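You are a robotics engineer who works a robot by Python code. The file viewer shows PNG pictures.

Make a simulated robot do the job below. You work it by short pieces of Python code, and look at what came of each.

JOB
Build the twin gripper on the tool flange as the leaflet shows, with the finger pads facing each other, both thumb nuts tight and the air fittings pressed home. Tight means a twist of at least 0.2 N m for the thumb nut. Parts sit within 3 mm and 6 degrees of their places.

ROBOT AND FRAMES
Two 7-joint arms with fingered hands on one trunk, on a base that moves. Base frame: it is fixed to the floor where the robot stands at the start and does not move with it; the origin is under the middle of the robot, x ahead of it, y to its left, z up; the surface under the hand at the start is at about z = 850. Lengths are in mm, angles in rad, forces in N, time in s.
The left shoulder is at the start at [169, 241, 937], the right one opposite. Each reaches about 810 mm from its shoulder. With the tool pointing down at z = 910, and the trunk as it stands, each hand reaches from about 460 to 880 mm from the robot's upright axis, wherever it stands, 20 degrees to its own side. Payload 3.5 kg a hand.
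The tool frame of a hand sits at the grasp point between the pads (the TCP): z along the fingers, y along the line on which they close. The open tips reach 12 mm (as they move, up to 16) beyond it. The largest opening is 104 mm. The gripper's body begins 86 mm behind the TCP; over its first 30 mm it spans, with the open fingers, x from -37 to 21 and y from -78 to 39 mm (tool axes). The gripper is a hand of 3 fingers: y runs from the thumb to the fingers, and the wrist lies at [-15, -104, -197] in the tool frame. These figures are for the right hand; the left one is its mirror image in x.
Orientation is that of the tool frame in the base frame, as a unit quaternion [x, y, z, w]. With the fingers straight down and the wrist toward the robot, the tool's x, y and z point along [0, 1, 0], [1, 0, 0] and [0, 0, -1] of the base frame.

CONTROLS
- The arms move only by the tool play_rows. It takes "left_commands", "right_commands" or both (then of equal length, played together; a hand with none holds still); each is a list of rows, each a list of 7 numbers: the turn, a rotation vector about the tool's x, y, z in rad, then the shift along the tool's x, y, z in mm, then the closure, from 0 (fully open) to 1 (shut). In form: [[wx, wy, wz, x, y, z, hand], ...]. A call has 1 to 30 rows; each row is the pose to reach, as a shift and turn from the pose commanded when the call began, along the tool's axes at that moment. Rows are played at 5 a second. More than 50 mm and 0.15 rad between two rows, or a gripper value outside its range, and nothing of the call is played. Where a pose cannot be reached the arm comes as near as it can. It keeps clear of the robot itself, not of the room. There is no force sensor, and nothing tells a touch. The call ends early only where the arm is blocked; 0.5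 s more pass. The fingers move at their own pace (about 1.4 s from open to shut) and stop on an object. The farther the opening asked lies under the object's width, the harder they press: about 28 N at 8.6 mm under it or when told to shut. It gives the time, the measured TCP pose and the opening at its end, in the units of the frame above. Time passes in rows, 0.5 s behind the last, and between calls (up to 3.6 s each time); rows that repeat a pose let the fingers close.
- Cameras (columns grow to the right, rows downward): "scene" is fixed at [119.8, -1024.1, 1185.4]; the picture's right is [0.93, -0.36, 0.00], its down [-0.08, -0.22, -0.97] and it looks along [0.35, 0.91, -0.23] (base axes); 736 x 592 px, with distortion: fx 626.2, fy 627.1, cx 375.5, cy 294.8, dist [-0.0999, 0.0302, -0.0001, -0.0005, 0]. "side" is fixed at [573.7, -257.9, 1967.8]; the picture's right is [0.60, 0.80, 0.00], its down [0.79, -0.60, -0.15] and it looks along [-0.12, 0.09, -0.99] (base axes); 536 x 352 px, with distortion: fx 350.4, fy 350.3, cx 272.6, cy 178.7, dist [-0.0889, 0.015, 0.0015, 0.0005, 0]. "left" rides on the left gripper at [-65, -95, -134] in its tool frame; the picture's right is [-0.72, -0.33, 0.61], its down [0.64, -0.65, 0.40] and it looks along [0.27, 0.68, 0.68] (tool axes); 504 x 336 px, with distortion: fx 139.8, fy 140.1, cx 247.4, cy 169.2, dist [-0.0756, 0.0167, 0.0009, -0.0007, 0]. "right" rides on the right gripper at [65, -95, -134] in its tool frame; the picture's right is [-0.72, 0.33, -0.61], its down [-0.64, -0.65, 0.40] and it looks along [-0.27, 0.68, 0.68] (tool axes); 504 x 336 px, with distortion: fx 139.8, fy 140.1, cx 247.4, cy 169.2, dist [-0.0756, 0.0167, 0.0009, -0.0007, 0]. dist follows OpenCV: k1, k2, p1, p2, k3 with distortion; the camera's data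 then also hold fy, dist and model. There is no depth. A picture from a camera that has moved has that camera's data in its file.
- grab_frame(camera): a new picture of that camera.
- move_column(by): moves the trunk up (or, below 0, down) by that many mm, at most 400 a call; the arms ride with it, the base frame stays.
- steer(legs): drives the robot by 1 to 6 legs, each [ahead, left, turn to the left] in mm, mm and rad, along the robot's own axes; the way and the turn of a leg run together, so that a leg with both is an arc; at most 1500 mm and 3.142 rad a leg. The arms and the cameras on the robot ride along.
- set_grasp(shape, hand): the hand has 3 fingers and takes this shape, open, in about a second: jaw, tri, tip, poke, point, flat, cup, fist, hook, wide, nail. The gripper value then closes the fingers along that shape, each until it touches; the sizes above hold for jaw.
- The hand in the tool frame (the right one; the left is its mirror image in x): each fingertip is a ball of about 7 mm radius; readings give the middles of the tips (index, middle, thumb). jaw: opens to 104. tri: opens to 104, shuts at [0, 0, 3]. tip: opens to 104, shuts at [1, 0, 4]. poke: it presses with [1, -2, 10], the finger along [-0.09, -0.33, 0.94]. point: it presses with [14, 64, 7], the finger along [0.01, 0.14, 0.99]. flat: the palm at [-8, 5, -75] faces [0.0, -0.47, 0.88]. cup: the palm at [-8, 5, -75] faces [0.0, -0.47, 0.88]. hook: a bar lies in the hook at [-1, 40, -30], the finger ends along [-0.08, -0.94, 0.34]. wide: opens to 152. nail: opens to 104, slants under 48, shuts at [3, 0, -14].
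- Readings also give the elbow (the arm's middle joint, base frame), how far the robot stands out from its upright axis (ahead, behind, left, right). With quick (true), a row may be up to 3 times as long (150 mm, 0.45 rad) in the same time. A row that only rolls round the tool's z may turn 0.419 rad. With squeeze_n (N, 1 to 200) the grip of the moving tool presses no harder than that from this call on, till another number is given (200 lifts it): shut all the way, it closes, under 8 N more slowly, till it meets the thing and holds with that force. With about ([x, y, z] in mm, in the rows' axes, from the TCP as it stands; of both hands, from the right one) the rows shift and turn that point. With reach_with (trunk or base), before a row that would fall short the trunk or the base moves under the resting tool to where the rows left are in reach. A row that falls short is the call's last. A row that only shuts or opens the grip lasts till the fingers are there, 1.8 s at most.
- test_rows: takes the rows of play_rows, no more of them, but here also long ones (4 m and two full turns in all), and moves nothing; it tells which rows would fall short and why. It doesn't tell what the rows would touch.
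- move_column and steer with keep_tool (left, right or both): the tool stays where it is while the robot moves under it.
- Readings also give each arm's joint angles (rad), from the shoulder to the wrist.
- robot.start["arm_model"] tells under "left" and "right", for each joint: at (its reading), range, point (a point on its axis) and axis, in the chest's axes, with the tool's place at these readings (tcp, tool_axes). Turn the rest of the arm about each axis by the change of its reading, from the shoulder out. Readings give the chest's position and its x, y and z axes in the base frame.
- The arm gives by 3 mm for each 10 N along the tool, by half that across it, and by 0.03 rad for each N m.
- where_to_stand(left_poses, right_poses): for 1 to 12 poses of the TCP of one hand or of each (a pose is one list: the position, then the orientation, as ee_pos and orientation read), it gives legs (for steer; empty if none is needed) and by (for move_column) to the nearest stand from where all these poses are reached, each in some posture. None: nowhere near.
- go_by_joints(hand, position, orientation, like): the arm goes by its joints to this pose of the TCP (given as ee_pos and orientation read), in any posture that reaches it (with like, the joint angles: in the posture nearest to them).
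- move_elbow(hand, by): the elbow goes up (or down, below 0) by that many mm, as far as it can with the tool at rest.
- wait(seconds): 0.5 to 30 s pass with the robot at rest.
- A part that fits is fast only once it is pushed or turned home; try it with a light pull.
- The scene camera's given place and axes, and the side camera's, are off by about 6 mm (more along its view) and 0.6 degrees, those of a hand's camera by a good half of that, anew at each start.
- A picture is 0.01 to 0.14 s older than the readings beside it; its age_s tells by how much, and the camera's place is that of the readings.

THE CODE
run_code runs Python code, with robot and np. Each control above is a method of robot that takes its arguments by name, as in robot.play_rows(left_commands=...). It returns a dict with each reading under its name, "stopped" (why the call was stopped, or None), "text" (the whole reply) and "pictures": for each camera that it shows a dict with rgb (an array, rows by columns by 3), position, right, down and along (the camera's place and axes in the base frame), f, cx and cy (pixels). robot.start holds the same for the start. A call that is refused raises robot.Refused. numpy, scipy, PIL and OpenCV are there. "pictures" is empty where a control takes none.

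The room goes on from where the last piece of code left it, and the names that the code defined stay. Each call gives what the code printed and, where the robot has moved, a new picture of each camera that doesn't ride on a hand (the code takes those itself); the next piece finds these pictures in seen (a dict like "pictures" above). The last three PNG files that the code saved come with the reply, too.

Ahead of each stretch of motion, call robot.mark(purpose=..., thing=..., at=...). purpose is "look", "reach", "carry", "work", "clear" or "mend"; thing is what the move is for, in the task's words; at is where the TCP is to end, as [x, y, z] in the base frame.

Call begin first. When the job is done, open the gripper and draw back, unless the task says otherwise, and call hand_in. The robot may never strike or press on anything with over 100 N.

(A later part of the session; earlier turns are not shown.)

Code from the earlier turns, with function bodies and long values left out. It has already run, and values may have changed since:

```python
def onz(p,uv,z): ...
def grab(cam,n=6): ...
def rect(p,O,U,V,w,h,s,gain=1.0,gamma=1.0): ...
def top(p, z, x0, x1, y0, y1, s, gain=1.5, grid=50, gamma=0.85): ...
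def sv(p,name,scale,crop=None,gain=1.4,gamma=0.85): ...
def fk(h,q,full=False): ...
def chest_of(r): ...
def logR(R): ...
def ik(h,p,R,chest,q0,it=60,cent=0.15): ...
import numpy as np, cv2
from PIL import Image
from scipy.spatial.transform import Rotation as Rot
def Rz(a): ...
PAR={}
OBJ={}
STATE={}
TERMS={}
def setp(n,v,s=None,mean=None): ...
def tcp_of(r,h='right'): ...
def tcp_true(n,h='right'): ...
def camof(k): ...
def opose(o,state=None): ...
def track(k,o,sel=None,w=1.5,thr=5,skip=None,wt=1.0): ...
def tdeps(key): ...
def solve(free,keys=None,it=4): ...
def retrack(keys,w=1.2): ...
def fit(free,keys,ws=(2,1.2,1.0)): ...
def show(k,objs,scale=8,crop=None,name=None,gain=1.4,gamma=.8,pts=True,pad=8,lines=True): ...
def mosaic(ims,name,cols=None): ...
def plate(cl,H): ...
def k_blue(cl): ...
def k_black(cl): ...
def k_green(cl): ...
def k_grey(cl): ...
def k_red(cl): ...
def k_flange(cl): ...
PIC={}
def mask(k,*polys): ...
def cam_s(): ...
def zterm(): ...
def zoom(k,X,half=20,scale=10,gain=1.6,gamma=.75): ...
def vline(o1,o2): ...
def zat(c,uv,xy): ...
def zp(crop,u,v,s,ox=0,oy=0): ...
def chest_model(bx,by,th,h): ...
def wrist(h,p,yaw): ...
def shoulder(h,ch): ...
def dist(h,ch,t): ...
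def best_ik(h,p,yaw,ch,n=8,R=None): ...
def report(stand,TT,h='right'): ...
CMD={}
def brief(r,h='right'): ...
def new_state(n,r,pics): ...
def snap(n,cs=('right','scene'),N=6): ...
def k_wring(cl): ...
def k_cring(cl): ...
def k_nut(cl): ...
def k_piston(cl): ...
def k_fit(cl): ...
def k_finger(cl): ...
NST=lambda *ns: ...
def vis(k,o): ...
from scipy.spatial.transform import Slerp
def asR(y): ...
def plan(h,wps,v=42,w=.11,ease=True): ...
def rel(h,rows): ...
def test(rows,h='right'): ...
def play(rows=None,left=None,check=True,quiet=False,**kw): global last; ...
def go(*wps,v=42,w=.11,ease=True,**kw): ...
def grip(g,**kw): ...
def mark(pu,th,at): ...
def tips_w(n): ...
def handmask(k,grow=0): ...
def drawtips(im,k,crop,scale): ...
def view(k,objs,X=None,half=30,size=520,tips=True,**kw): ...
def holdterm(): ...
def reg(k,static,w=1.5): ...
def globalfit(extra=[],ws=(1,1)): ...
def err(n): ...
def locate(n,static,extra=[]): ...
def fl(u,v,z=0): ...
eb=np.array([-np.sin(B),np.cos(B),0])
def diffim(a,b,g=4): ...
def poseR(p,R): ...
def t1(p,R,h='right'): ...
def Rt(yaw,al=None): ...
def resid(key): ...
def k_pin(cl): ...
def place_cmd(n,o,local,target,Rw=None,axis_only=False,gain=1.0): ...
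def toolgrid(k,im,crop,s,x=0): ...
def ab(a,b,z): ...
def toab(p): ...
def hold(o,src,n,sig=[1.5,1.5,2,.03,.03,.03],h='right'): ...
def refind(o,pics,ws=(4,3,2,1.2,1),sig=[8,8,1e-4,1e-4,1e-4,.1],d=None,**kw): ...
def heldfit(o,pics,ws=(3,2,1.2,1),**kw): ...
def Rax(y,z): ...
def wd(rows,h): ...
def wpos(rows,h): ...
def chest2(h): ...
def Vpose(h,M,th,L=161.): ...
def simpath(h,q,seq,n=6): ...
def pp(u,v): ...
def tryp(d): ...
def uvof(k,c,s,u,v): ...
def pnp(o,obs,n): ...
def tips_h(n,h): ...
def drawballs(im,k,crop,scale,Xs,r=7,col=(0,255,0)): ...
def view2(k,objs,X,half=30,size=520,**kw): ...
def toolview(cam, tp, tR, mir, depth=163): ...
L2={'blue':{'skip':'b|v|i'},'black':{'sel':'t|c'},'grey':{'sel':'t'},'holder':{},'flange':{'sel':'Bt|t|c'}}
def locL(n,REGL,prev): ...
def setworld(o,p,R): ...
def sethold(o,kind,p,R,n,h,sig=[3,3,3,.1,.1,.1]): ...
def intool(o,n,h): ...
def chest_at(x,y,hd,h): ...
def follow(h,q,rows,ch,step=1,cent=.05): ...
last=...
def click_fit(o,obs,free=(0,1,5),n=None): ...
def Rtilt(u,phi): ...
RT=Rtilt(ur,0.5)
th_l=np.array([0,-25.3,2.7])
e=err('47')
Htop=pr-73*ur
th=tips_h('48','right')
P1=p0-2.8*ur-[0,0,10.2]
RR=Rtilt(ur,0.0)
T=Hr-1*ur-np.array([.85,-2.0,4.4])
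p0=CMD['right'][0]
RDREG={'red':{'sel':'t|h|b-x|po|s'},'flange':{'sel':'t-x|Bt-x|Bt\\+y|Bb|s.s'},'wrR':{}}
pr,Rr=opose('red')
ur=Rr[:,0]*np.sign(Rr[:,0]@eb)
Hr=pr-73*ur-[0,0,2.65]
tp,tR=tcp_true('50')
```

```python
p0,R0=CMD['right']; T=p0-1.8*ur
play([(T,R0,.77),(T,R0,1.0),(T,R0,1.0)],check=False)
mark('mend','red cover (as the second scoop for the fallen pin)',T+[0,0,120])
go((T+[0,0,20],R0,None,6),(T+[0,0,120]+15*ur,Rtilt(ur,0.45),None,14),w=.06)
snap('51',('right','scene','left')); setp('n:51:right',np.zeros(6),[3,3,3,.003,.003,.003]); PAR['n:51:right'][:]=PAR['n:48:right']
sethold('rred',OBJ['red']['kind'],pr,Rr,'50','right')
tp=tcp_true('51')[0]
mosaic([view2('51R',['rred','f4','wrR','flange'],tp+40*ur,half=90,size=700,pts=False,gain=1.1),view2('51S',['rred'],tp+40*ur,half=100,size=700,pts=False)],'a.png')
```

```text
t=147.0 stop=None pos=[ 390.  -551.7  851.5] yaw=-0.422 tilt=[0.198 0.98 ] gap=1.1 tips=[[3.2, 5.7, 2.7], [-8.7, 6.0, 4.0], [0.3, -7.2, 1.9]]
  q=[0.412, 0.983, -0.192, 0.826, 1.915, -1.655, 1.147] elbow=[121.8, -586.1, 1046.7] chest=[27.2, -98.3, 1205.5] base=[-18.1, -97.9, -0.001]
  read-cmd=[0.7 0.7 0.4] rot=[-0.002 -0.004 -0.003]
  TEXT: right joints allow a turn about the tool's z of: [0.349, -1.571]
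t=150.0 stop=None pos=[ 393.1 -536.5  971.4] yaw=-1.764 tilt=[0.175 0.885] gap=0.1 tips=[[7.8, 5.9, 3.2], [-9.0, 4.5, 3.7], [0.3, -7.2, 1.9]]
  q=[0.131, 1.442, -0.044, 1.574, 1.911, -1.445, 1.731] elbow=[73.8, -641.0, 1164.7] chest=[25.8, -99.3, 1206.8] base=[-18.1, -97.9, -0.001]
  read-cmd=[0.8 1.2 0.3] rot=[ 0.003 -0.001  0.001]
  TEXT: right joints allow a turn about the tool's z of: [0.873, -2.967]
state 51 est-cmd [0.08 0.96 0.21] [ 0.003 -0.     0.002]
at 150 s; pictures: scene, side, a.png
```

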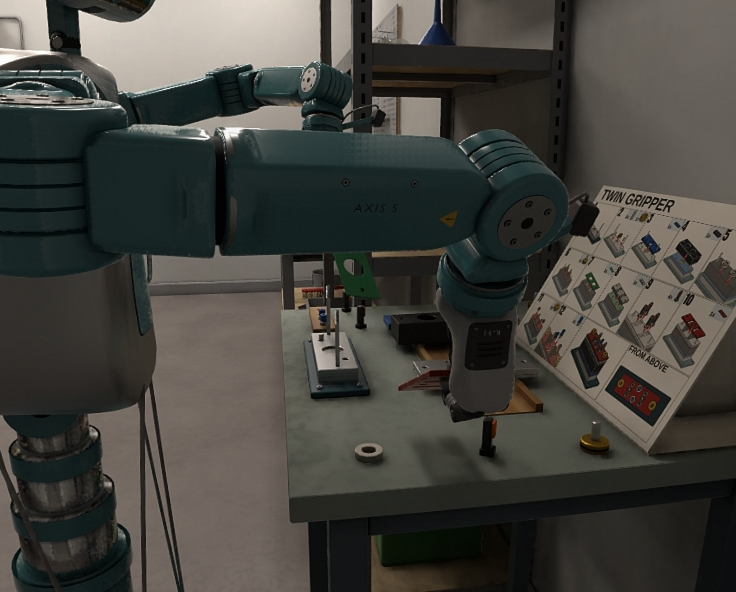

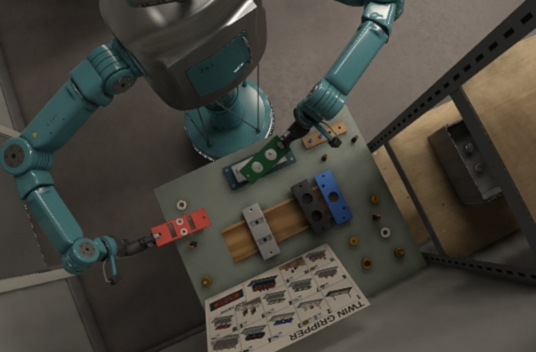

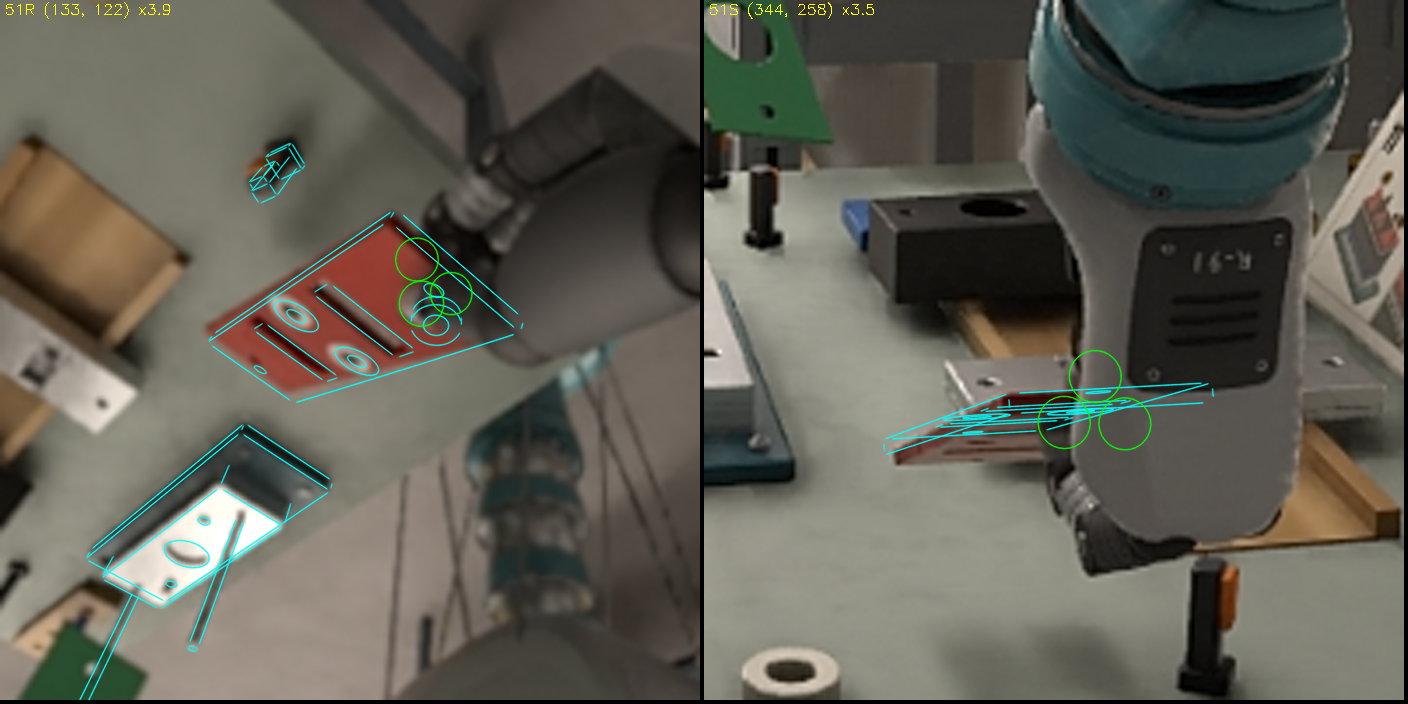

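```python
locate('51',{'flange':{'sel':'t|Bt|Bb|s.s|c'},'grey':{'sel':'t'}})
PAR['o:rred']+=0; heldfit('rred',['51R'],ws=(4,3,2,1.5,1),sel='t|h\\+|po|s')
pl,Rl=intool('rred','51','right'); print(pl,Rl,'hole',pl-73*Rl[:,0]-2.65*Rl[:,2])
locL('51',L2,'47'); heldfit('lgr',['51L'],ws=(3,2,1.5,1),skip='i|b|v')
pl,Rl=intool('lgr','51','left'); print(pl,Rl,'hole',pl+73*Rl[:,0]-Rl[:,2])
mosaic([view2('51R',['rred'],tp+40*ur,half=60,size=600,gain=1.1),view2('51S',['rred'],tp+40*ur,half=60,size=600,pts=False)],'a.png')
PIC['51D']=grab('side',6); PIC['51D']['cam']='side'; PIC['51D']['state']='51'
Image.fromarray(top(camof('51D'),0,-900,1100,-1900,500,0.55,gain=2.0,grid=200)).save('b.png')
Image.fromarray(sv(PIC['51R'],None,2.6,gain=1.6)).save('c.png')
```

```text
true 51 [ 392.76 -535.1   971.51] true-cmd [0.5  2.56 0.43] [0.003 0.    0.006] n [0.42 1.6  0.21] sd [0.48 0.69 0.87]
rred [ -3.405  -2.939 -71.506   1.588  -0.037  -1.642] [0.274 0.476 1.012 0.003 0.008 0.006]
[ 3.405 -2.939 71.506] [[ 0.048 -0.999  0.023]
 [ 0.019 -0.022 -1.   ]
 [ 0.999  0.048  0.018]] hole [-0.146 -1.654 -1.444]
left n [ 0.34  -0.656  2.723 -0.001  0.006 -0.001] [0.32 0.2  0.23]
lgr [  1.94    0.397 -73.024   1.593  -0.019  -4.719] [0.271 0.476 1.018 0.002 0.011 0.008]
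[-1.94   0.397 73.024] [[ 0.006  1.     0.012]
 [-0.023  0.012 -1.   ]
 [-1.     0.005  0.023]] hole [-1.544 -0.256  0.021]
at 150 s; pictures: a.png, b.png, c.png
```

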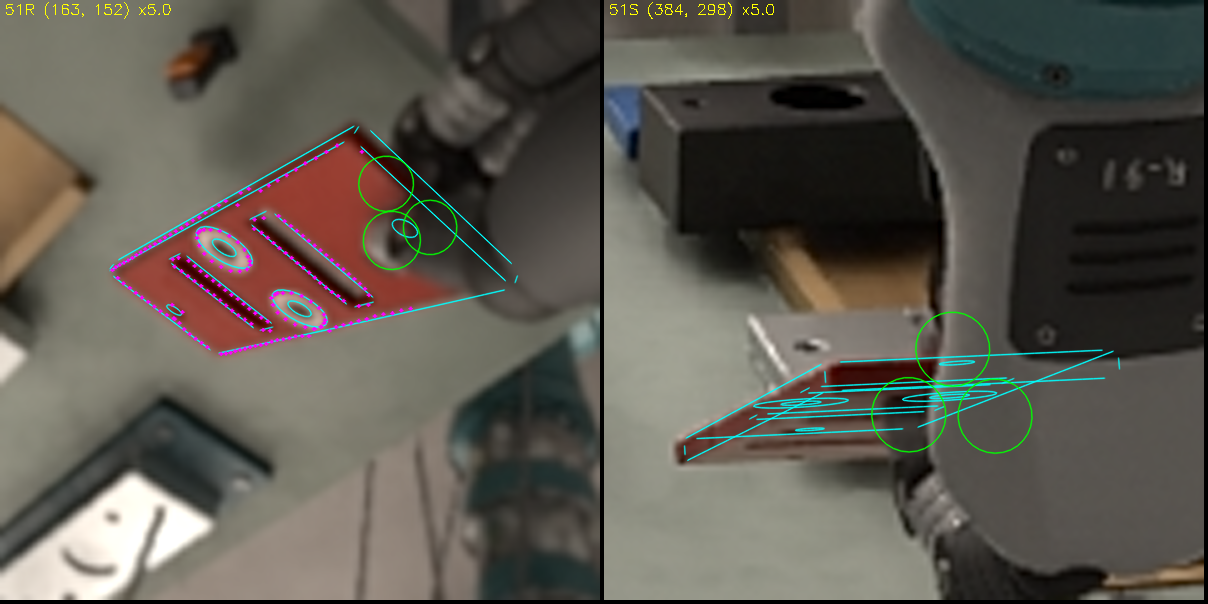

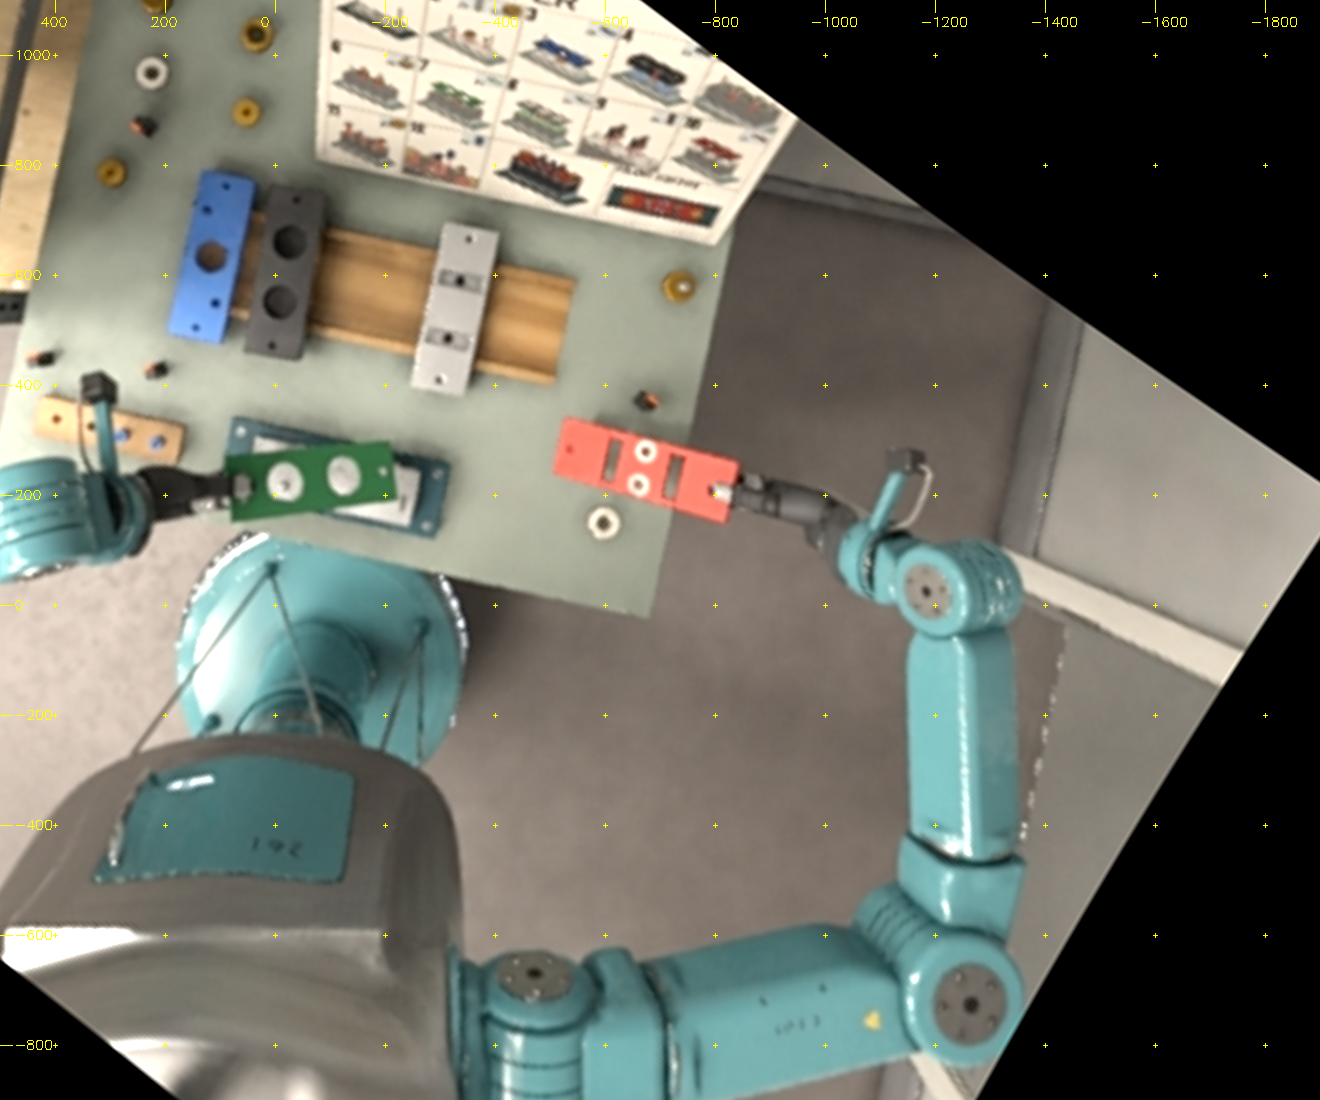

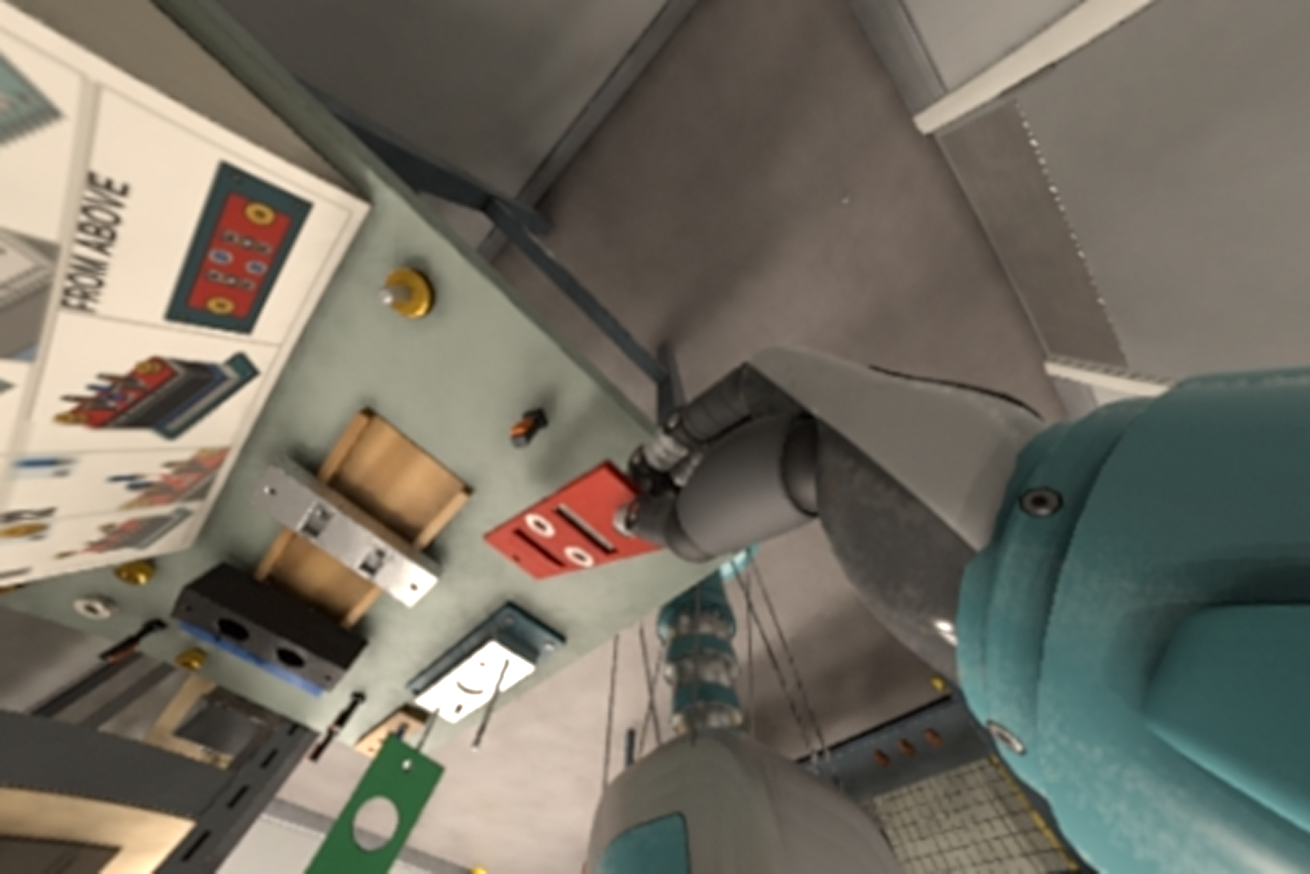

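```python
print(onz(camof('51R'),np.array([846.5/2.6-.5,200.5/2.6-.5]),3))
a_=top(camof('51R'),0,-1600,1000,-1900,900,0.32,gain=2.0,grid=200); b_=top(camof('51L'),0,-1600,1000,-1900,900,0.32,gain=1.6,grid=200)
mosaic([a_,b_],'a.png')
Image.fromarray(sv(PIC['51L'],None,2.6,gain=1.4)).save('c.png')
```

```text
[[  135.685 -1071.094     3.   ]]
at 150 s; pictures: a.png, c.png
```

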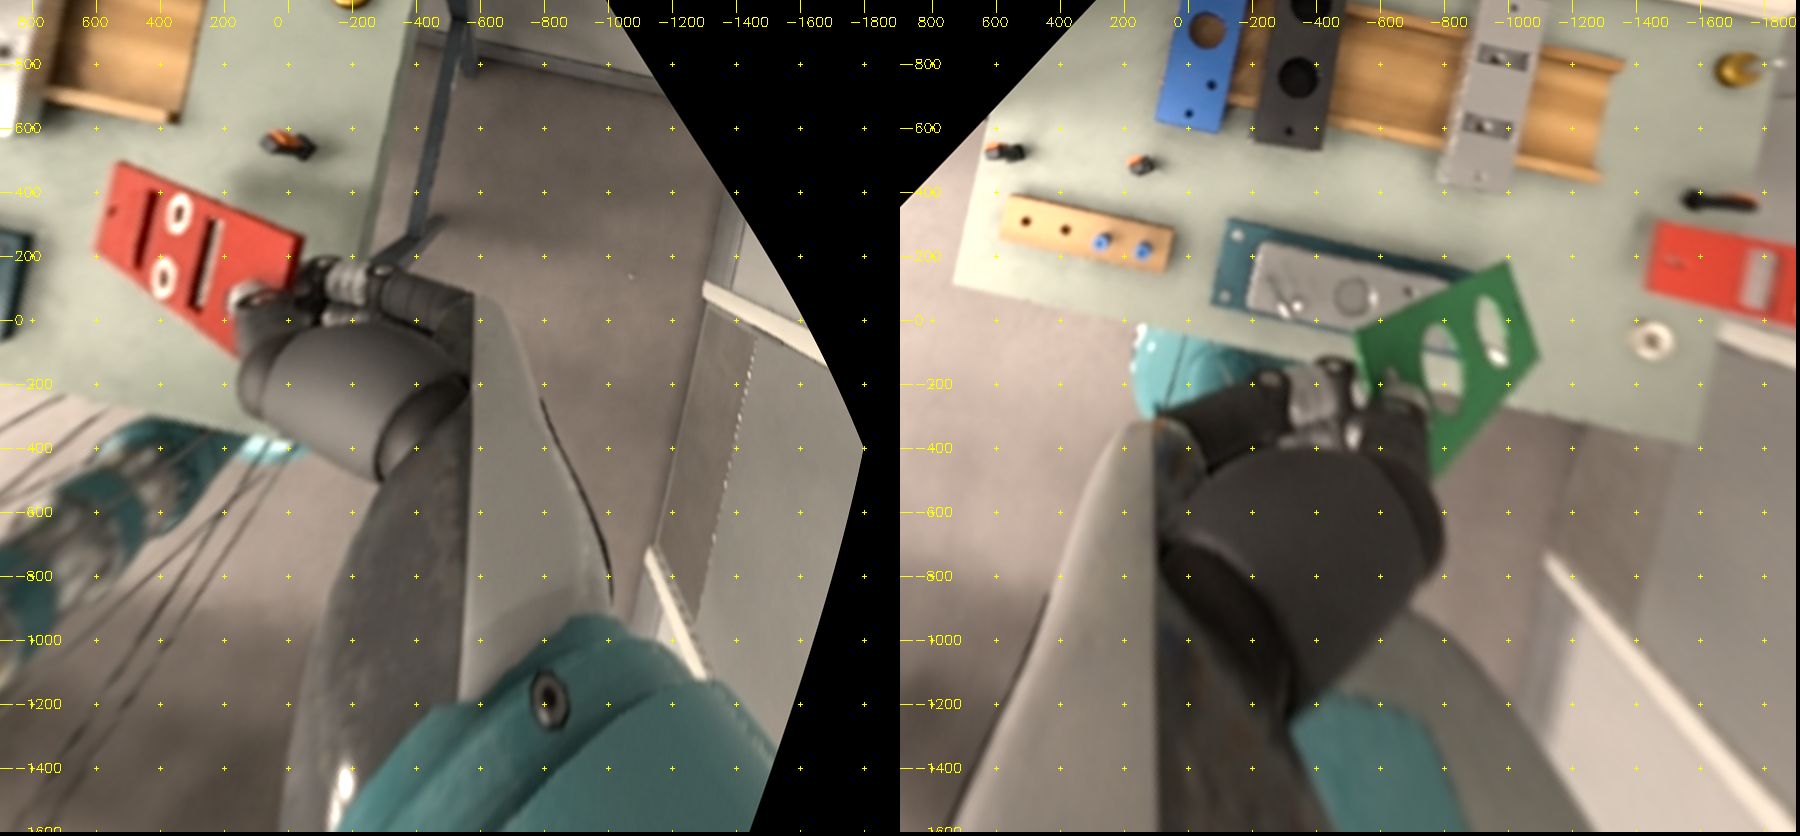

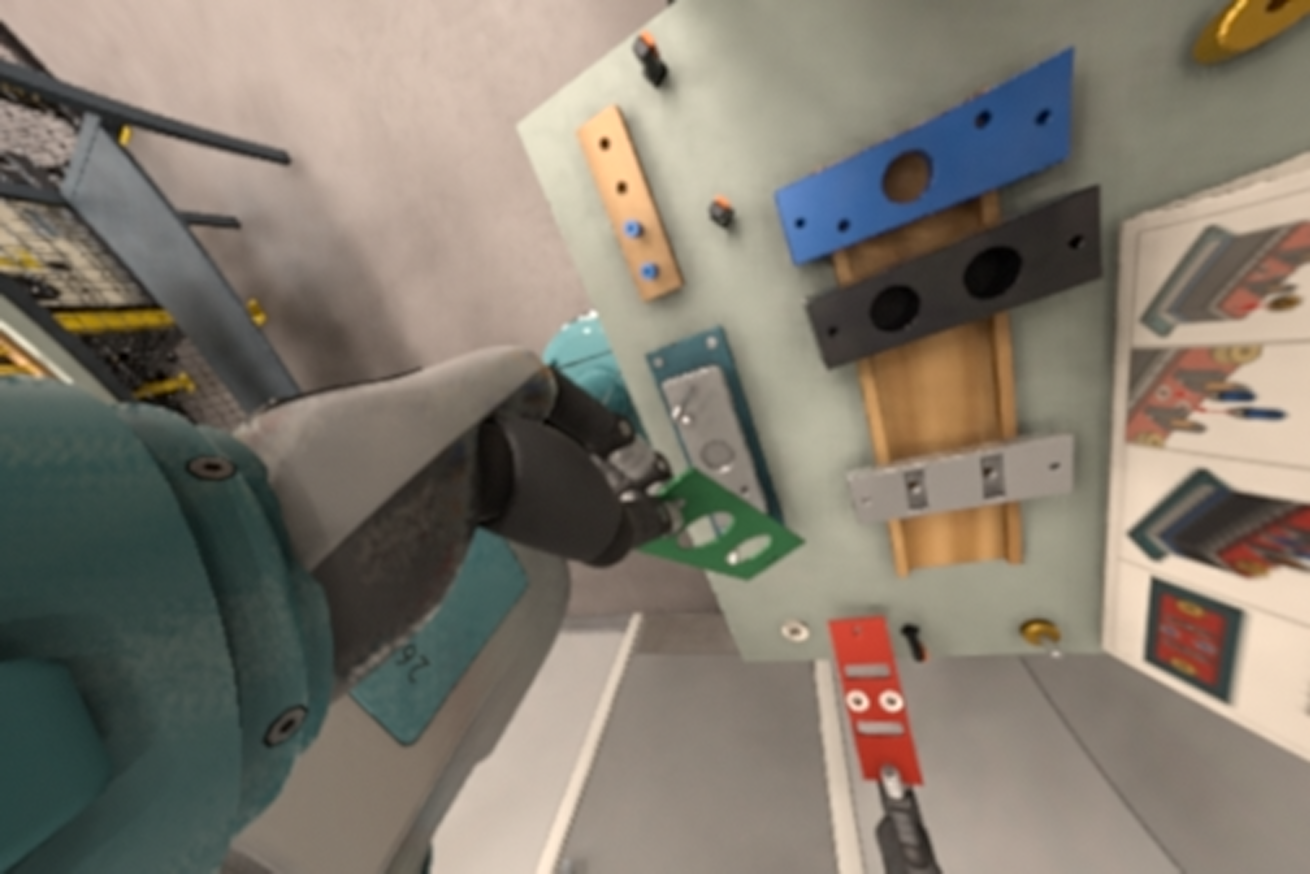

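```python
for k,pts_ in [('51L',[(290,158),(240,222),(255,322),(300,392),(640,615),(700,615)]),('51R',[(815,775),(940,690),(920,132),(1047,368),(668,350),(548,228),(880,60),(600,110)])]:
    for u,v in pts_:
        X=np.ravel(onz(camof(k),np.array([u/2.6-.5,v/2.6-.5]),0)); print(k,(u,v),X.round(),toab(X).round())
print(STATE['0']['r']['stands out'],STATE['0']['r']['chest position'],last['stands out'])
cam=camof('0S'); im=rect(cam,np.array([-300,0,1600.]),np.array([1.,0,0]),np.array([0,0,-1.]),1000,1000,0.9,1.5,.85).copy()
for x in range(-300,700,100):
    cv2.putText(im,str(x),(int((x+300)*.9),14),0,.45,(255,255,0),1)
    for z in range(600,1600,100): cv2.drawMarker(im,(int((x+300)*.9),int((1600-z)*.9)),(255,255,0),cv2.MARKER_CROSS,6,1)
for z in range(600,1600,100): cv2.putText(im,str(z),(2,int((1600-z)*.9)),0,.45,(255,255,0),1)
mosaic([im,sv(PIC['0D'],None,1.6)],'a.png')
```

```text
51L (290, 158) [-722. 1351.    0.] [-993. 1167.    0.]
51L (240, 222) [-1210.  1460.     0.] [-1492.  1169.     0.]
51L (255, 322) [-1635.  1221.     0.] [-1858.   845.     0.]
51L (300, 392) [-1737.   837.     0.] [-1875.   448.     0.]
51L (640, 615) [ -741. -1133.     0.] [ -483. -1265.     0.]
51L (700, 615) [ -434. -1222.     0.] [ -164. -1287.     0.]
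51R (815, 775) [-1950.  1131.     0.] [-2146.   690.     0.]
51R (940, 690) [-1845.   134.     0.] [-1831.  -261.     0.]
51R (920, 132) [   88. -1292.     0.] [  361. -1243.     0.]
51R (1047, 368) [ -730. -1122.     0.] [ -475. -1251.     0.]
51R (668, 350) [ 303. -476.    0.] [ 397. -400.    0.]
51R (548, 228) [ 769. -570.    0.] [ 872. -394.    0.]
51R (880, 60) [  277. -1333.     0.] [  554. -1244.     0.]
51R (600, 110) [ 785. -879.    0.] [ 954. -691.    0.]
[646.0, 240.0, 301.0, 521.0] [150.7, 0.7, 945.5] [546.0, 240.0, 408.0, 620.0]
at 150 s; pictures: a.png
```

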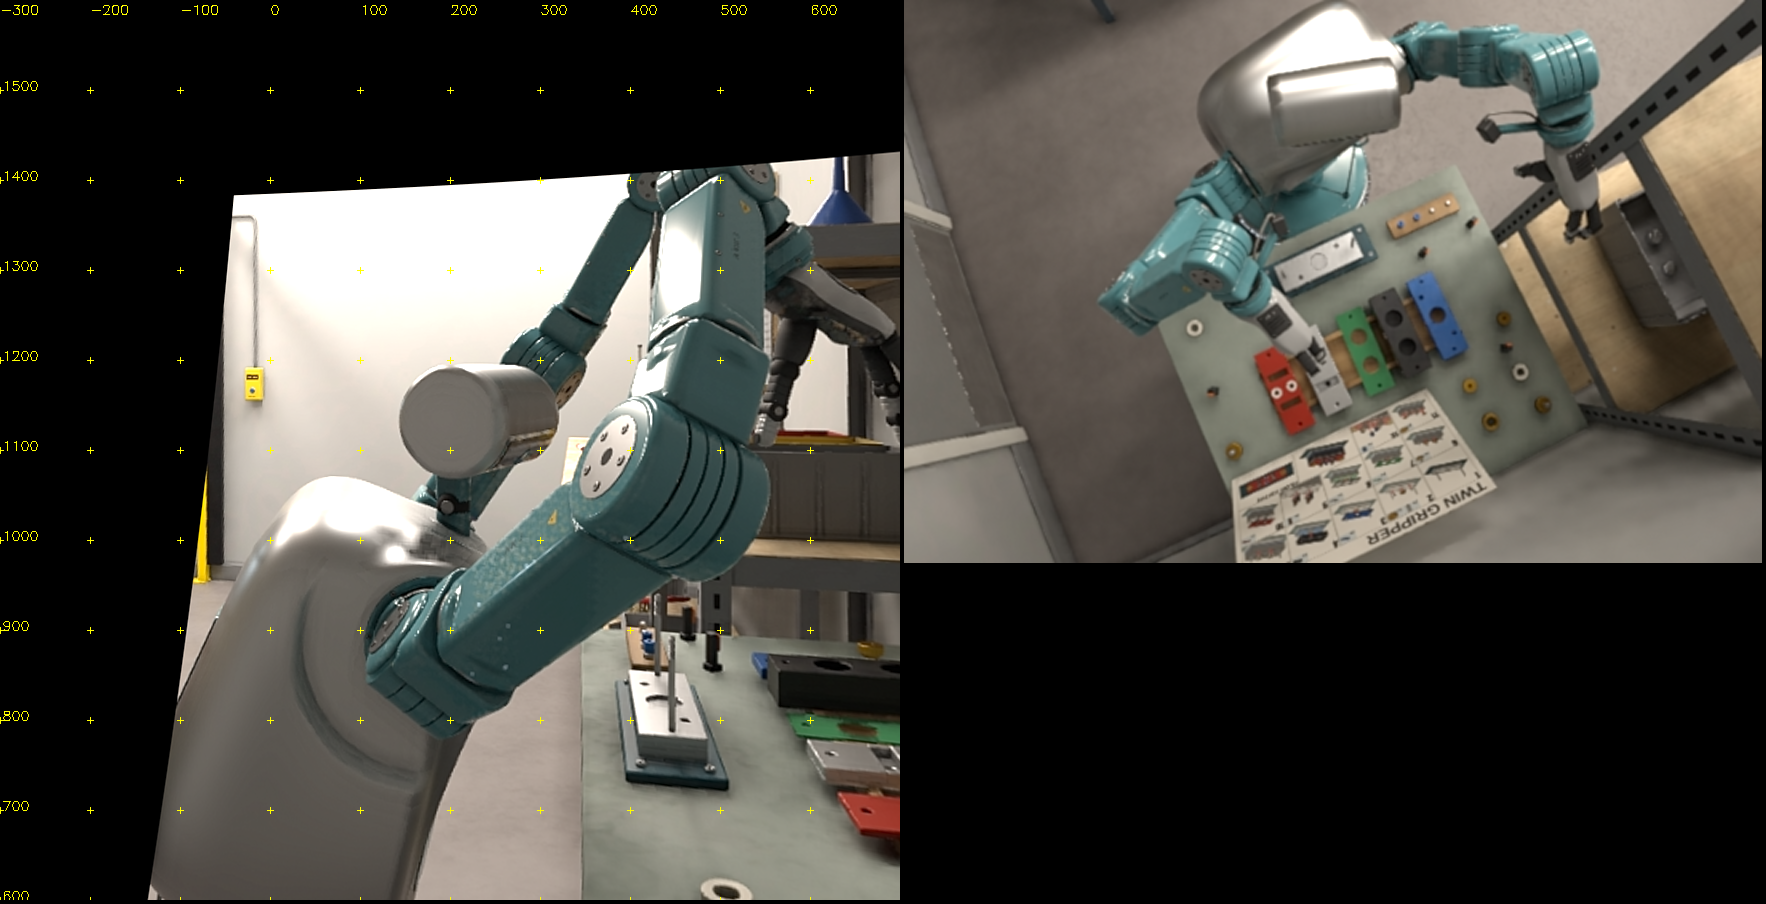

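```python
def basepose(r=None):
    x,y,hd=(r or last)['robot x, y, heading']; return np.array([x,y,0.]),Rz(hd)
def steer(legs,**kw):
    global last
    b0,Z0=basepose(); last=robot.steer(legs=[[float(v) for v in l] for l in legs],**kw); b1,Z1=basepose()
    if not kw.get('keep_tool'):
        for h in CMD: p,R=CMD[h]; CMD[h]=(b1+Z1@Z0.T@(p-b0),Z1@Z0.T@R)
    brief(last); brief(last,'left'); print(last['stands out'])
def col(by,**kw):
    global last
    z0=last['chest position'][2]; last=robot.move_column(by=float(by),**kw); dz=last['chest position'][2]-z0
    if not kw.get('keep_tool'):
        for h in CMD: p,R=CMD[h]; CMD[h]=(p+[0,0,by if abs(dz-by)<3 else dz],R)
    print('dz',dz,last['trunk travel left (down, up)']); brief(last); brief(last,'left'); print(last['stands out'])
def W(p,R=None):
    b,Z=basepose(); return b+Z@np.array(p,float) if R is None else (b+Z@np.array(p,float),Z@R)
def toR(X):
    b,Z=basepose(); return (np.array(X)-b)@Z
def both(wl,wr,v=35,w=.09,ease=True,**kw):
    L=plan('left',wl,v,w,ease); R_=plan('right',wr,v,w,ease); n=max(len(L),len(R_))
    def stretch(h,rows):
        if len(rows)==n: return rows
        P=[CMD[h][0]]+[r[0] for r in rows]; Rs=[CMD[h][1]]+[r[1] for r in rows]; t=np.linspace(0,1,len(P)); ts=np.arange(1,n+1)/n
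        pos=np.stack([np.interp(ts,t,np.array(P)[:,i]) for i in range(3)],1); RR_=Slerp(t,Rot.from_matrix(np.array(Rs)))(ts).as_matrix()
        return [(pos[i],RR_[i],rows[min(len(rows)-1,int(i*len(rows)/n))][2]) for i in range(n)]
    return stretch('left',L),stretch('right',R_)
def test2(L,R_):
    idx=range(len(L)) if len(L)<=30 else [int(i) for i in np.linspace(0,len(L)-1,30)]
    t=robot.test_rows(left_commands=rel('left',[L[i] for i in idx]),right_commands=rel('right',[R_[i] for i in idx]))['text']
    ok='fall short' not in t
    if not ok: print('TEST',t.split('\ntime')[0][:700])
    return ok
mark('mend','dowel pin on the floor',[130,-1074,130])
steer([[-330,0,0]])
THL,THR=0.70,0.52
L,R_=both([W(*Vpose('left',(340,40,480),THL,158))],[W(*Vpose('right',(340,-40,480),THR,158))],v=32,w=.08)
print(len(L),test2(L,R_))
```

```text
t=152.0 stop=None pos=[  60.6 -538.1  970.9] yaw=-1.760 tilt=[0.174 0.885] gap=0.1 tips=[[7.8, 5.9, 3.2], [-9.0, 4.5, 3.7], [0.3, -7.2, 1.9]]
  q=[0.129, 1.442, -0.042, 1.573, 1.913, -1.443, 1.73] elbow=[-258.2, -636.1, 1166.2] chest=[-305.6, -98.0, 1207.0] base=[-350.4, -98.8, -0.009]
  read-cmd=[ 4.2  3.7 -0.2] rot=[ 0.003 -0.002  0.01 ]
t=152.0 stop=None pos=[  80.3 -108.1 1070.2] yaw=2.046 tilt=[ 0.001 -0.807] gap=0.0 tips=[[-9.9, 2.8, 3.3], [8.6, 4.2, 2.7], [-1.6, -5.2, 1.6]]
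  q=[1.988, 0.45, -1.723, 1.751, 2.096, -1.264, 3.002] elbow=[-12.2, 249.0, 1282.0] chest=[-305.6, -98.0, 1207.0] base=[-350.4, -98.8, -0.009]
  read-cmd=[0.8 4.6 2.4] rot=[-0.004 -0.001  0.006]
[544.0, 240.0, 408.0, 620.0]
TEST left hand would fall short: row 10, 11, 12, 13, 14 (row 10: joint 3, 7 at its end (1 is at the shoulder); short by 32.0 mm and 0.035 rad; another posture of the arm reaches the last pose; with reach_with the robot looks for a place from which the rows are in reach)
left fingertips at the last pose, as now bent (base frame): [[1.0, 41.0, 597.0], [-16.0, 43.0, 597.0], [-7.0, 37.0, 603.0]]
right fingertips at the last pose, as now bent (base frame): [[-1.0, -220.0, 612.0], [-18.0, -218.0, 612.0], [-9.0, -209.0, 619.0]]
17 False
at 152 s; pictures: scene, side
```

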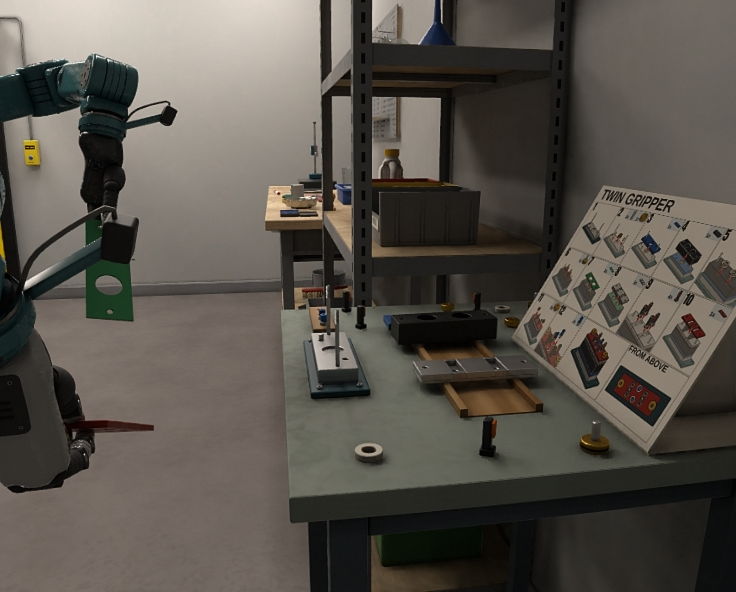

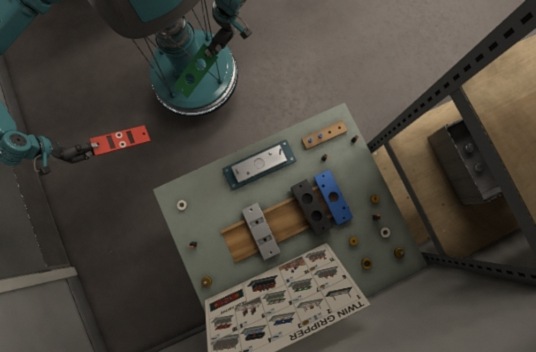

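```python
def basepose(r=None):
    r=r or last; cp,cR=chest_of(r); hd=np.arctan2(-cR[0,1],cR[1,1]); x,y,_=r['robot x, y, heading']; return np.array([x,y,0.]),Rz(hd)
print(last['chest axes'],basepose())
def recmd(off):
    for h in CMD:
        p,R=tcp_of(last,h); CMD[h]=(p-R@off[h][0],R@off[h][1])
def getoff(): return {h:(tcp_of(last,h)[1].T@(tcp_of(last,h)[0]-CMD[h][0]),tcp_of(last,h)[1].T@CMD[h][1]) for h in CMD}
off={h:(STATE['51'][h][1].T@np.array(d),np.eye(3)) for h,d in (('right',[.3,1,.3]),('left',[-.6,0,1.8]))}
recmd(off)
def steer(legs,**kw):
    global last
    off=getoff(); last=robot.steer(legs=[[float(v) for v in l] for l in legs],**kw)
    if not kw.get('keep_tool'): recmd(off)
    brief(last); brief(last,'left'); print(last['stands out'])
ch=chest_of(last)
pL,RLv=W(*Vpose('left',(340,40,480),THL,158)); pR,RRv=W(*Vpose('right',(340,-40,480),THR,158))
qL,e,m,pts=ik('left',pL,RLv,ch,[0.3,0.2,-0.6,1.7,0.3,-1.4,2.2]); print(qL.round(2),e,toR(pts[3]).round())
q0=np.array(last['left_joint angles'])
for t in np.linspace(0,1,9):
    q=q0+(qL-q0)*t; p,R,pts,_=fk('left',q,True); p=ch[0]+ch[1]@p; R=ch[1]@R; print(toR(p).round(),'tip',toR(p+158*R[:,2]).round(),'z',R[:,2].round(2))
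print('red tip now',toR(CMD['right'][0]+158*CMD['right'][1][:,2]).round())
R_=plan('right',[(pR,RRv)],v=30,w=.08); print(len(R_),test(R_))
for q,e,m,el in follow('right',np.array(last['right_joint angles']),R_,ch,3): print(q.round(2),round(e,1),toR(el).round())
```

```text
[[0.9922, -0.0027, -0.1249], [0.0028, 1.0, 0.0001], [0.1249, -0.0004, 0.9922]] (array([-350.4,  -98.8,    0. ]), array([[ 1.   ,  0.003,  0.   ],
       [-0.003,  1.   ,  0.   ],
       [ 0.   ,  0.   ,  1.   ]]))
[ 0.07  0.17 -0.38  1.48  0.19 -1.34  1.93] 3.074277920629802e-13 [ 75. 281. 904.]
[ 431.   -8. 1070.] tip [ 431. -135.  976.] z [-0.   -0.81 -0.59]
[ 441.  -38. 1037.] tip [ 430. -172.  955.] z [-0.08 -0.85 -0.52]
[ 454.  -60. 1005.] tip [ 437. -201.  935.] z [-0.11 -0.89 -0.44]
[470. -71. 968.] tip [ 454. -215.  907.] z [-0.1  -0.92 -0.39]
[485. -65. 920.] tip [ 477. -211.  862.] z [-0.05 -0.93 -0.37]
[491. -40. 855.] tip [ 494. -185.  793.] z [ 0.01 -0.92 -0.4 ]
[477.   4. 775.] tip [ 488. -133.  698.] z [ 0.07 -0.87 -0.49]
[429.  66. 685.] tip [442. -57. 587.] z [ 0.08 -0.78 -0.62]
[340. 142. 601.] tip [340.  40. 480.] z [-0.   -0.64 -0.76]
red tip now [ 439. -299.  902.]
18 True
[ 0.11  1.47 -0.08  1.61  1.92 -1.38  1.74] 0.0 [  93. -539. 1171.]
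[ 0.15  1.38 -0.24  1.83  1.66 -1.26  1.95] 0.0 [  94. -535. 1142.]
[ 0.26  1.21 -0.46  1.96  1.32 -1.27  2.17] 0.0 [ 106. -518. 1091.]
[ 0.3   0.98 -0.62  1.98  0.97 -1.37  2.32] 0.0 [ 120. -480. 1029.]
[ 0.28  0.7  -0.71  1.88  0.64 -1.48  2.36] 0.0 [ 123. -419.  968.]
[ 0.23  0.4  -0.74  1.67  0.31 -1.52  2.31] 0.0 [ 116. -339.  923.]
at 152 s; pictures: scene, side
```

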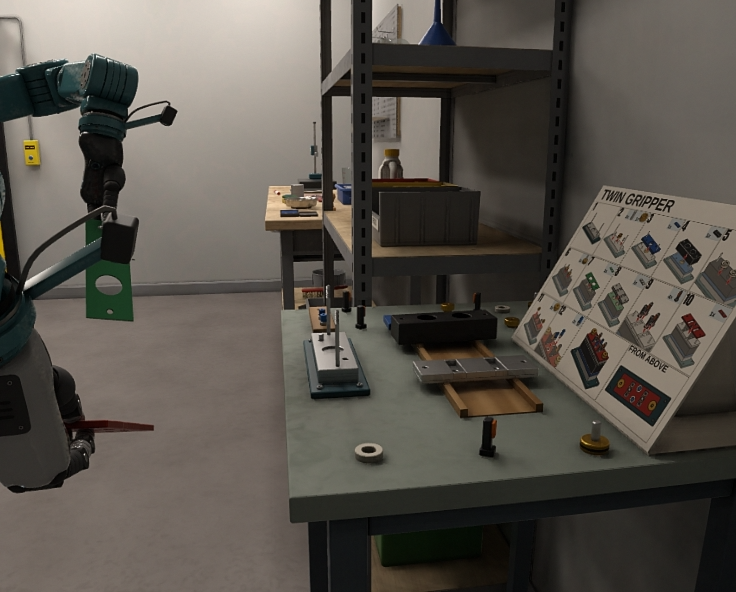

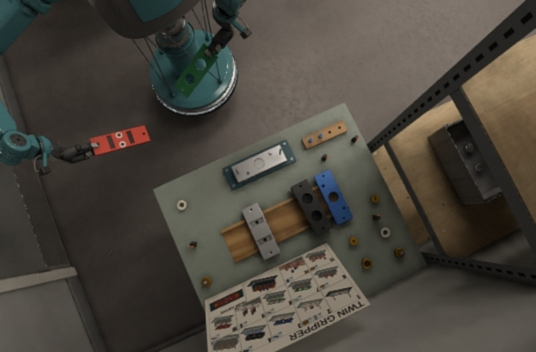

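```python
mark('mend','dowel pin on the floor (scoop plates into a V)',pL)
last=robot.go_by_joints(hand='left',position=pL.tolist(),orientation=Rot.from_matrix(RLv).as_quat().tolist(),like=qL.tolist())
CMD['left']=(pL.copy(),RLv.copy()); brief(last,'left')
R_=plan('right',[(pR,RRv)],v=28,w=.07)
play(R_); print(last['stands out'])
snap('52',('right','left','side'))
X=W((340,0,520))
mosaic([view2('52L',['lgr','rred'],X,half=70,size=700,pts=False),view2('52R',['lgr','rred'],X,half=70,size=700,pts=False)],'a.png')
```

```text
t=156.5 stop=None pos=[-10.2  42.2 600.5] yaw=1.569 tilt=[-0.003 -0.643] gap=0.0 tips=[[-9.9, 2.8, 3.3], [8.6, 4.2, 2.7], [-1.6, -5.2, 1.6]]
  q=[0.089, 0.209, -0.445, 1.477, 0.227, -1.332, 1.981] elbow=[-268.4, 195.5, 907.6] chest=[-304.7, -97.5, 1207.8] base=[-350.3, -98.8, -0.009]
  read-cmd=[-0.2  0.2 -0.3] rot=[0.002 0.001 0.   ]
t=160.7 stop=None pos=[  -8.5 -216.   618.5] yaw=-1.575 tilt=[0.001 0.502] gap=0.1 tips=[[7.9, 5.4, 3.5], [-9.5, 5.5, 3.6], [-1.6, -7.5, 2.9]]
  q=[0.372, 0.367, -0.998, 1.51, 0.339, -1.449, 2.48] elbow=[-202.5, -421.7, 927.4] chest=[-304.6, -97.5, 1207.5] base=[-350.3, -98.8, -0.009]
  read-cmd=[2.2 2.3 1.4] rot=[ 0.006  0.001 -0.001]
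  TEXT: right joints allow a turn about the tool's z of: [1.92, -6.283]
[425.0, 240.0, 359.0, 402.0]
state 52 est-cmd [1.35 1.64 0.98] [ 0.005  0.002 -0.002]
at 161 s; pictures: scene, side, a.png
```

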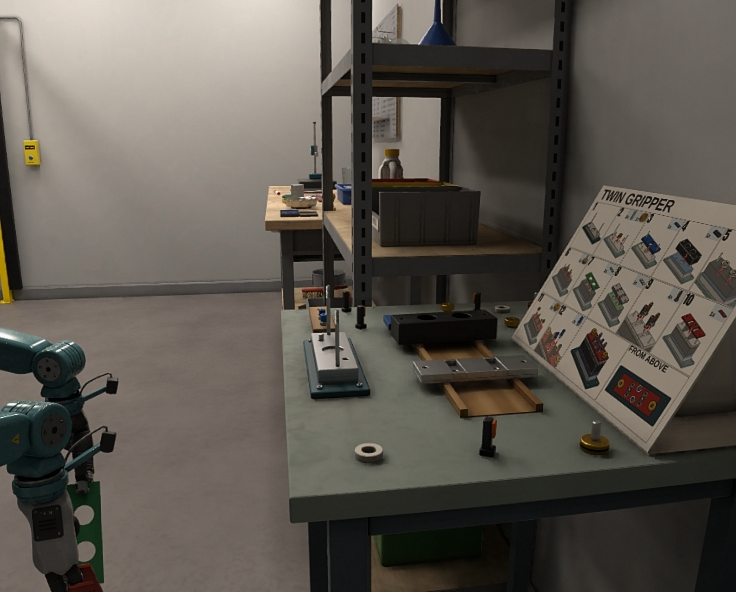

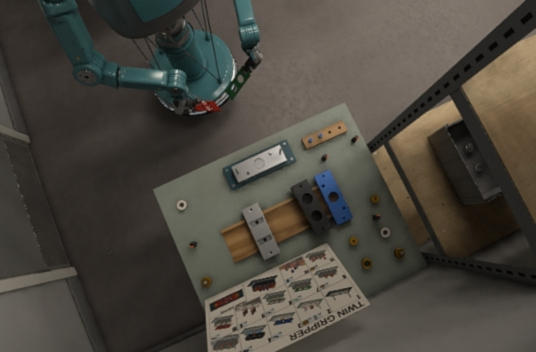

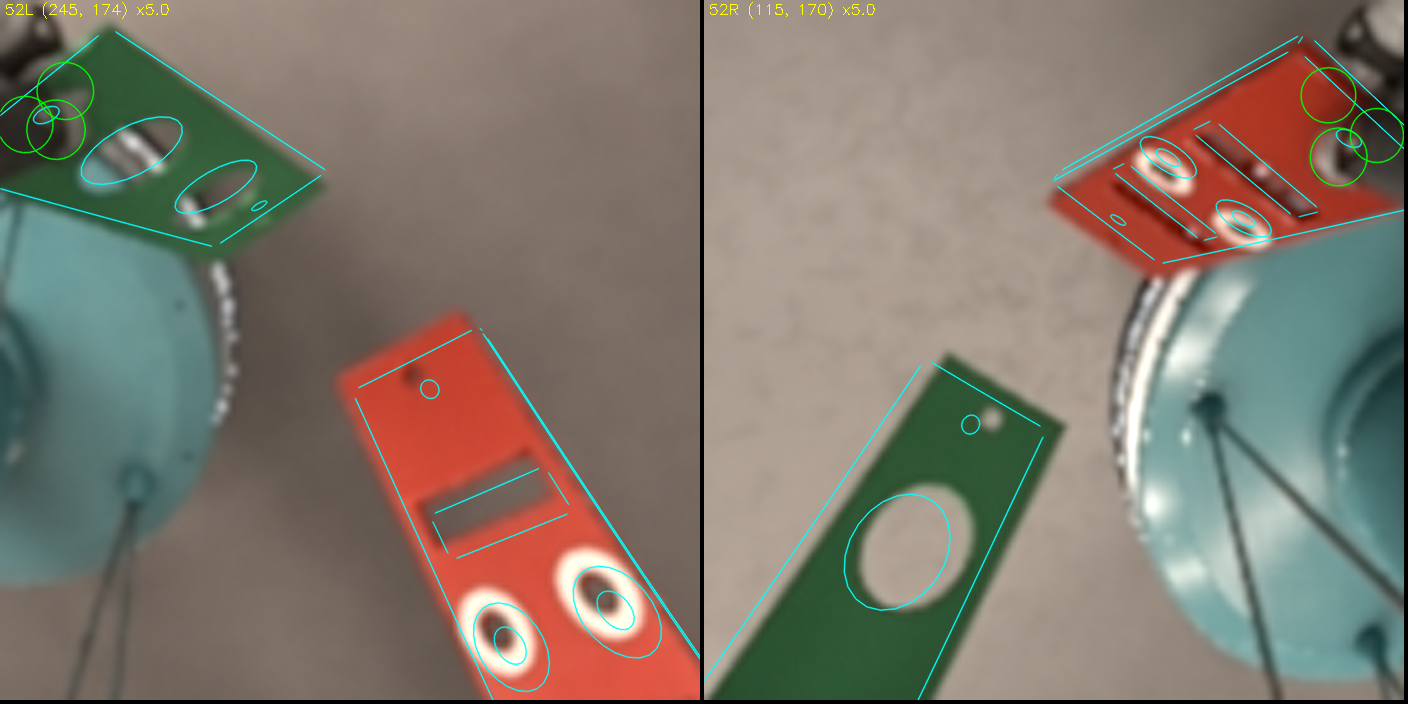

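```python
GSEL=dict(sel='t\\+y|t-y|t-x|c|h-'); RSEL=dict(sel='t\\+y|t-y|t\\+x|po|h\\+|sA|sB')
def vfit(n,prev=None,ws=(5,3.5,2.5),quiet=False):
    for h in ('left','right'): setp('n:%s:%s'%(n,h),np.zeros(6),[4,4,4,.006,.006,.006] if h=='left' else [.01,.01,.01,1e-5,1e-5,1e-5])
    if prev: PAR['n:%s:left'%n][:]=PAR['n:%s:left'%prev]
    for o in ('lgr','rred'):
        for k in [k for k in TERMS if k[1]==o]: del TERMS[k]
        setp('o:'+o,PAR['o:'+o],[6,6,1.0,.2,.2,.2])
    for k,o,s in ((n+'L','lgr',GSEL),(n+'R','rred',RSEL)):
        track(k,o,w=ws[0],**s); fit(['o:'+o],[(k,o)],ws=ws)
    track(n+'R','lgr',w=ws[0],**GSEL); track(n+'L','rred',w=ws[0],**RSEL)
    keys=[(n+c,o) for c in 'LR' for o in ('lgr','rred')]
    fit(['n:%s:left'%n],keys,ws=ws[:2]); fit(['n:%s:left'%n,'o:lgr','o:rred'],keys,ws=(2.5,1.5,1))
    return vinfo(n)
def vinfo(n):
    b,Z=basepose(STATE[n]['r']); out={}
    pg,Rg=opose('lgr',n); pr_,Rr_=opose('rred',n)
    G=np.array([pg+Rg@[-85,s*28,0] for s in (1,-1)]); Rd=np.array([pr_+Rr_@[85,s*28,0] for s in (1,-1)])
    G=(G-b)@Z; Rd=(Rd-b)@Z; G=G[np.argsort(G[:,0])]; Rd=Rd[np.argsort(Rd[:,0])]
    ag=-(Rg[:,0]@Z); ar=Rr_[:,0]@Z; ng=Rg[:,2]@Z
    print('gasket top edge',G.round(1).tolist(),'th %.3f'%np.arctan2(-ag[1],-ag[2]),'\nred top edge   ',Rd.round(1).tolist(),'th %.3f'%np.arctan2(ar[1],-ar[2]))
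    print('red edge over gasket face',((Rd-G.mean(0))@ng).round(1),'up the face',(-(Rd-G.mean(0))@ag).round(1),'n left',PAR['n:%s:left'%n].round(3))
    for o,h,sg in (('lgr','left',1),('rred','right',-1)):
        pl,Rl=intool(o,n,h); print(o,'hole',(pl+sg*73*Rl[:,0]).round(1),'tip',(pl-sg*85*Rl[:,0]).round(1),'roll %.3f'%(Rl[1,1]*np.sign(Rl[0,1])))
    return dict(G=G,R=Rd,ag=ag,ar=ar,ng=ng,Rg=Z.T@Rg,Rr=Z.T@Rr_)
def vshow(n,X=None,half=60,name='a.png',**kw):
    if X is None: pg,Rg=opose('lgr',n); pr_,Rr_=opose('rred',n); X=(pg-60*Rg[:,0]+pr_+60*Rr_[:,0])/2
    mosaic([view2(n+c,['lgr','rred'],X,half=half,size=750,**kw) for c in 'LR'],name)
V=vfit('52'); vshow('52',half=75)
```

```text
gasket top edge [[309.4, 34.7, 481.7], [365.4, 35.2, 480.3]] th 0.718 
red top edge    [[317.3, -32.2, 481.9], [373.2, -35.1, 481.8]] th 0.531
red edge over gasket face [50.6 54.1] up the face [-43.7 -45. ] n left [-2.079 -2.337 -1.852 -0.005  0.002  0.007]
lgr hole [-1.7 -1.3 -0.4] tip [  0.8  -3.7 157.5] roll -0.016
rred hole [ 0.1 -2.9  1.7] tip [  4.2  -3.7 159.6] roll 0.044
at 161 s; pictures: a.png
```

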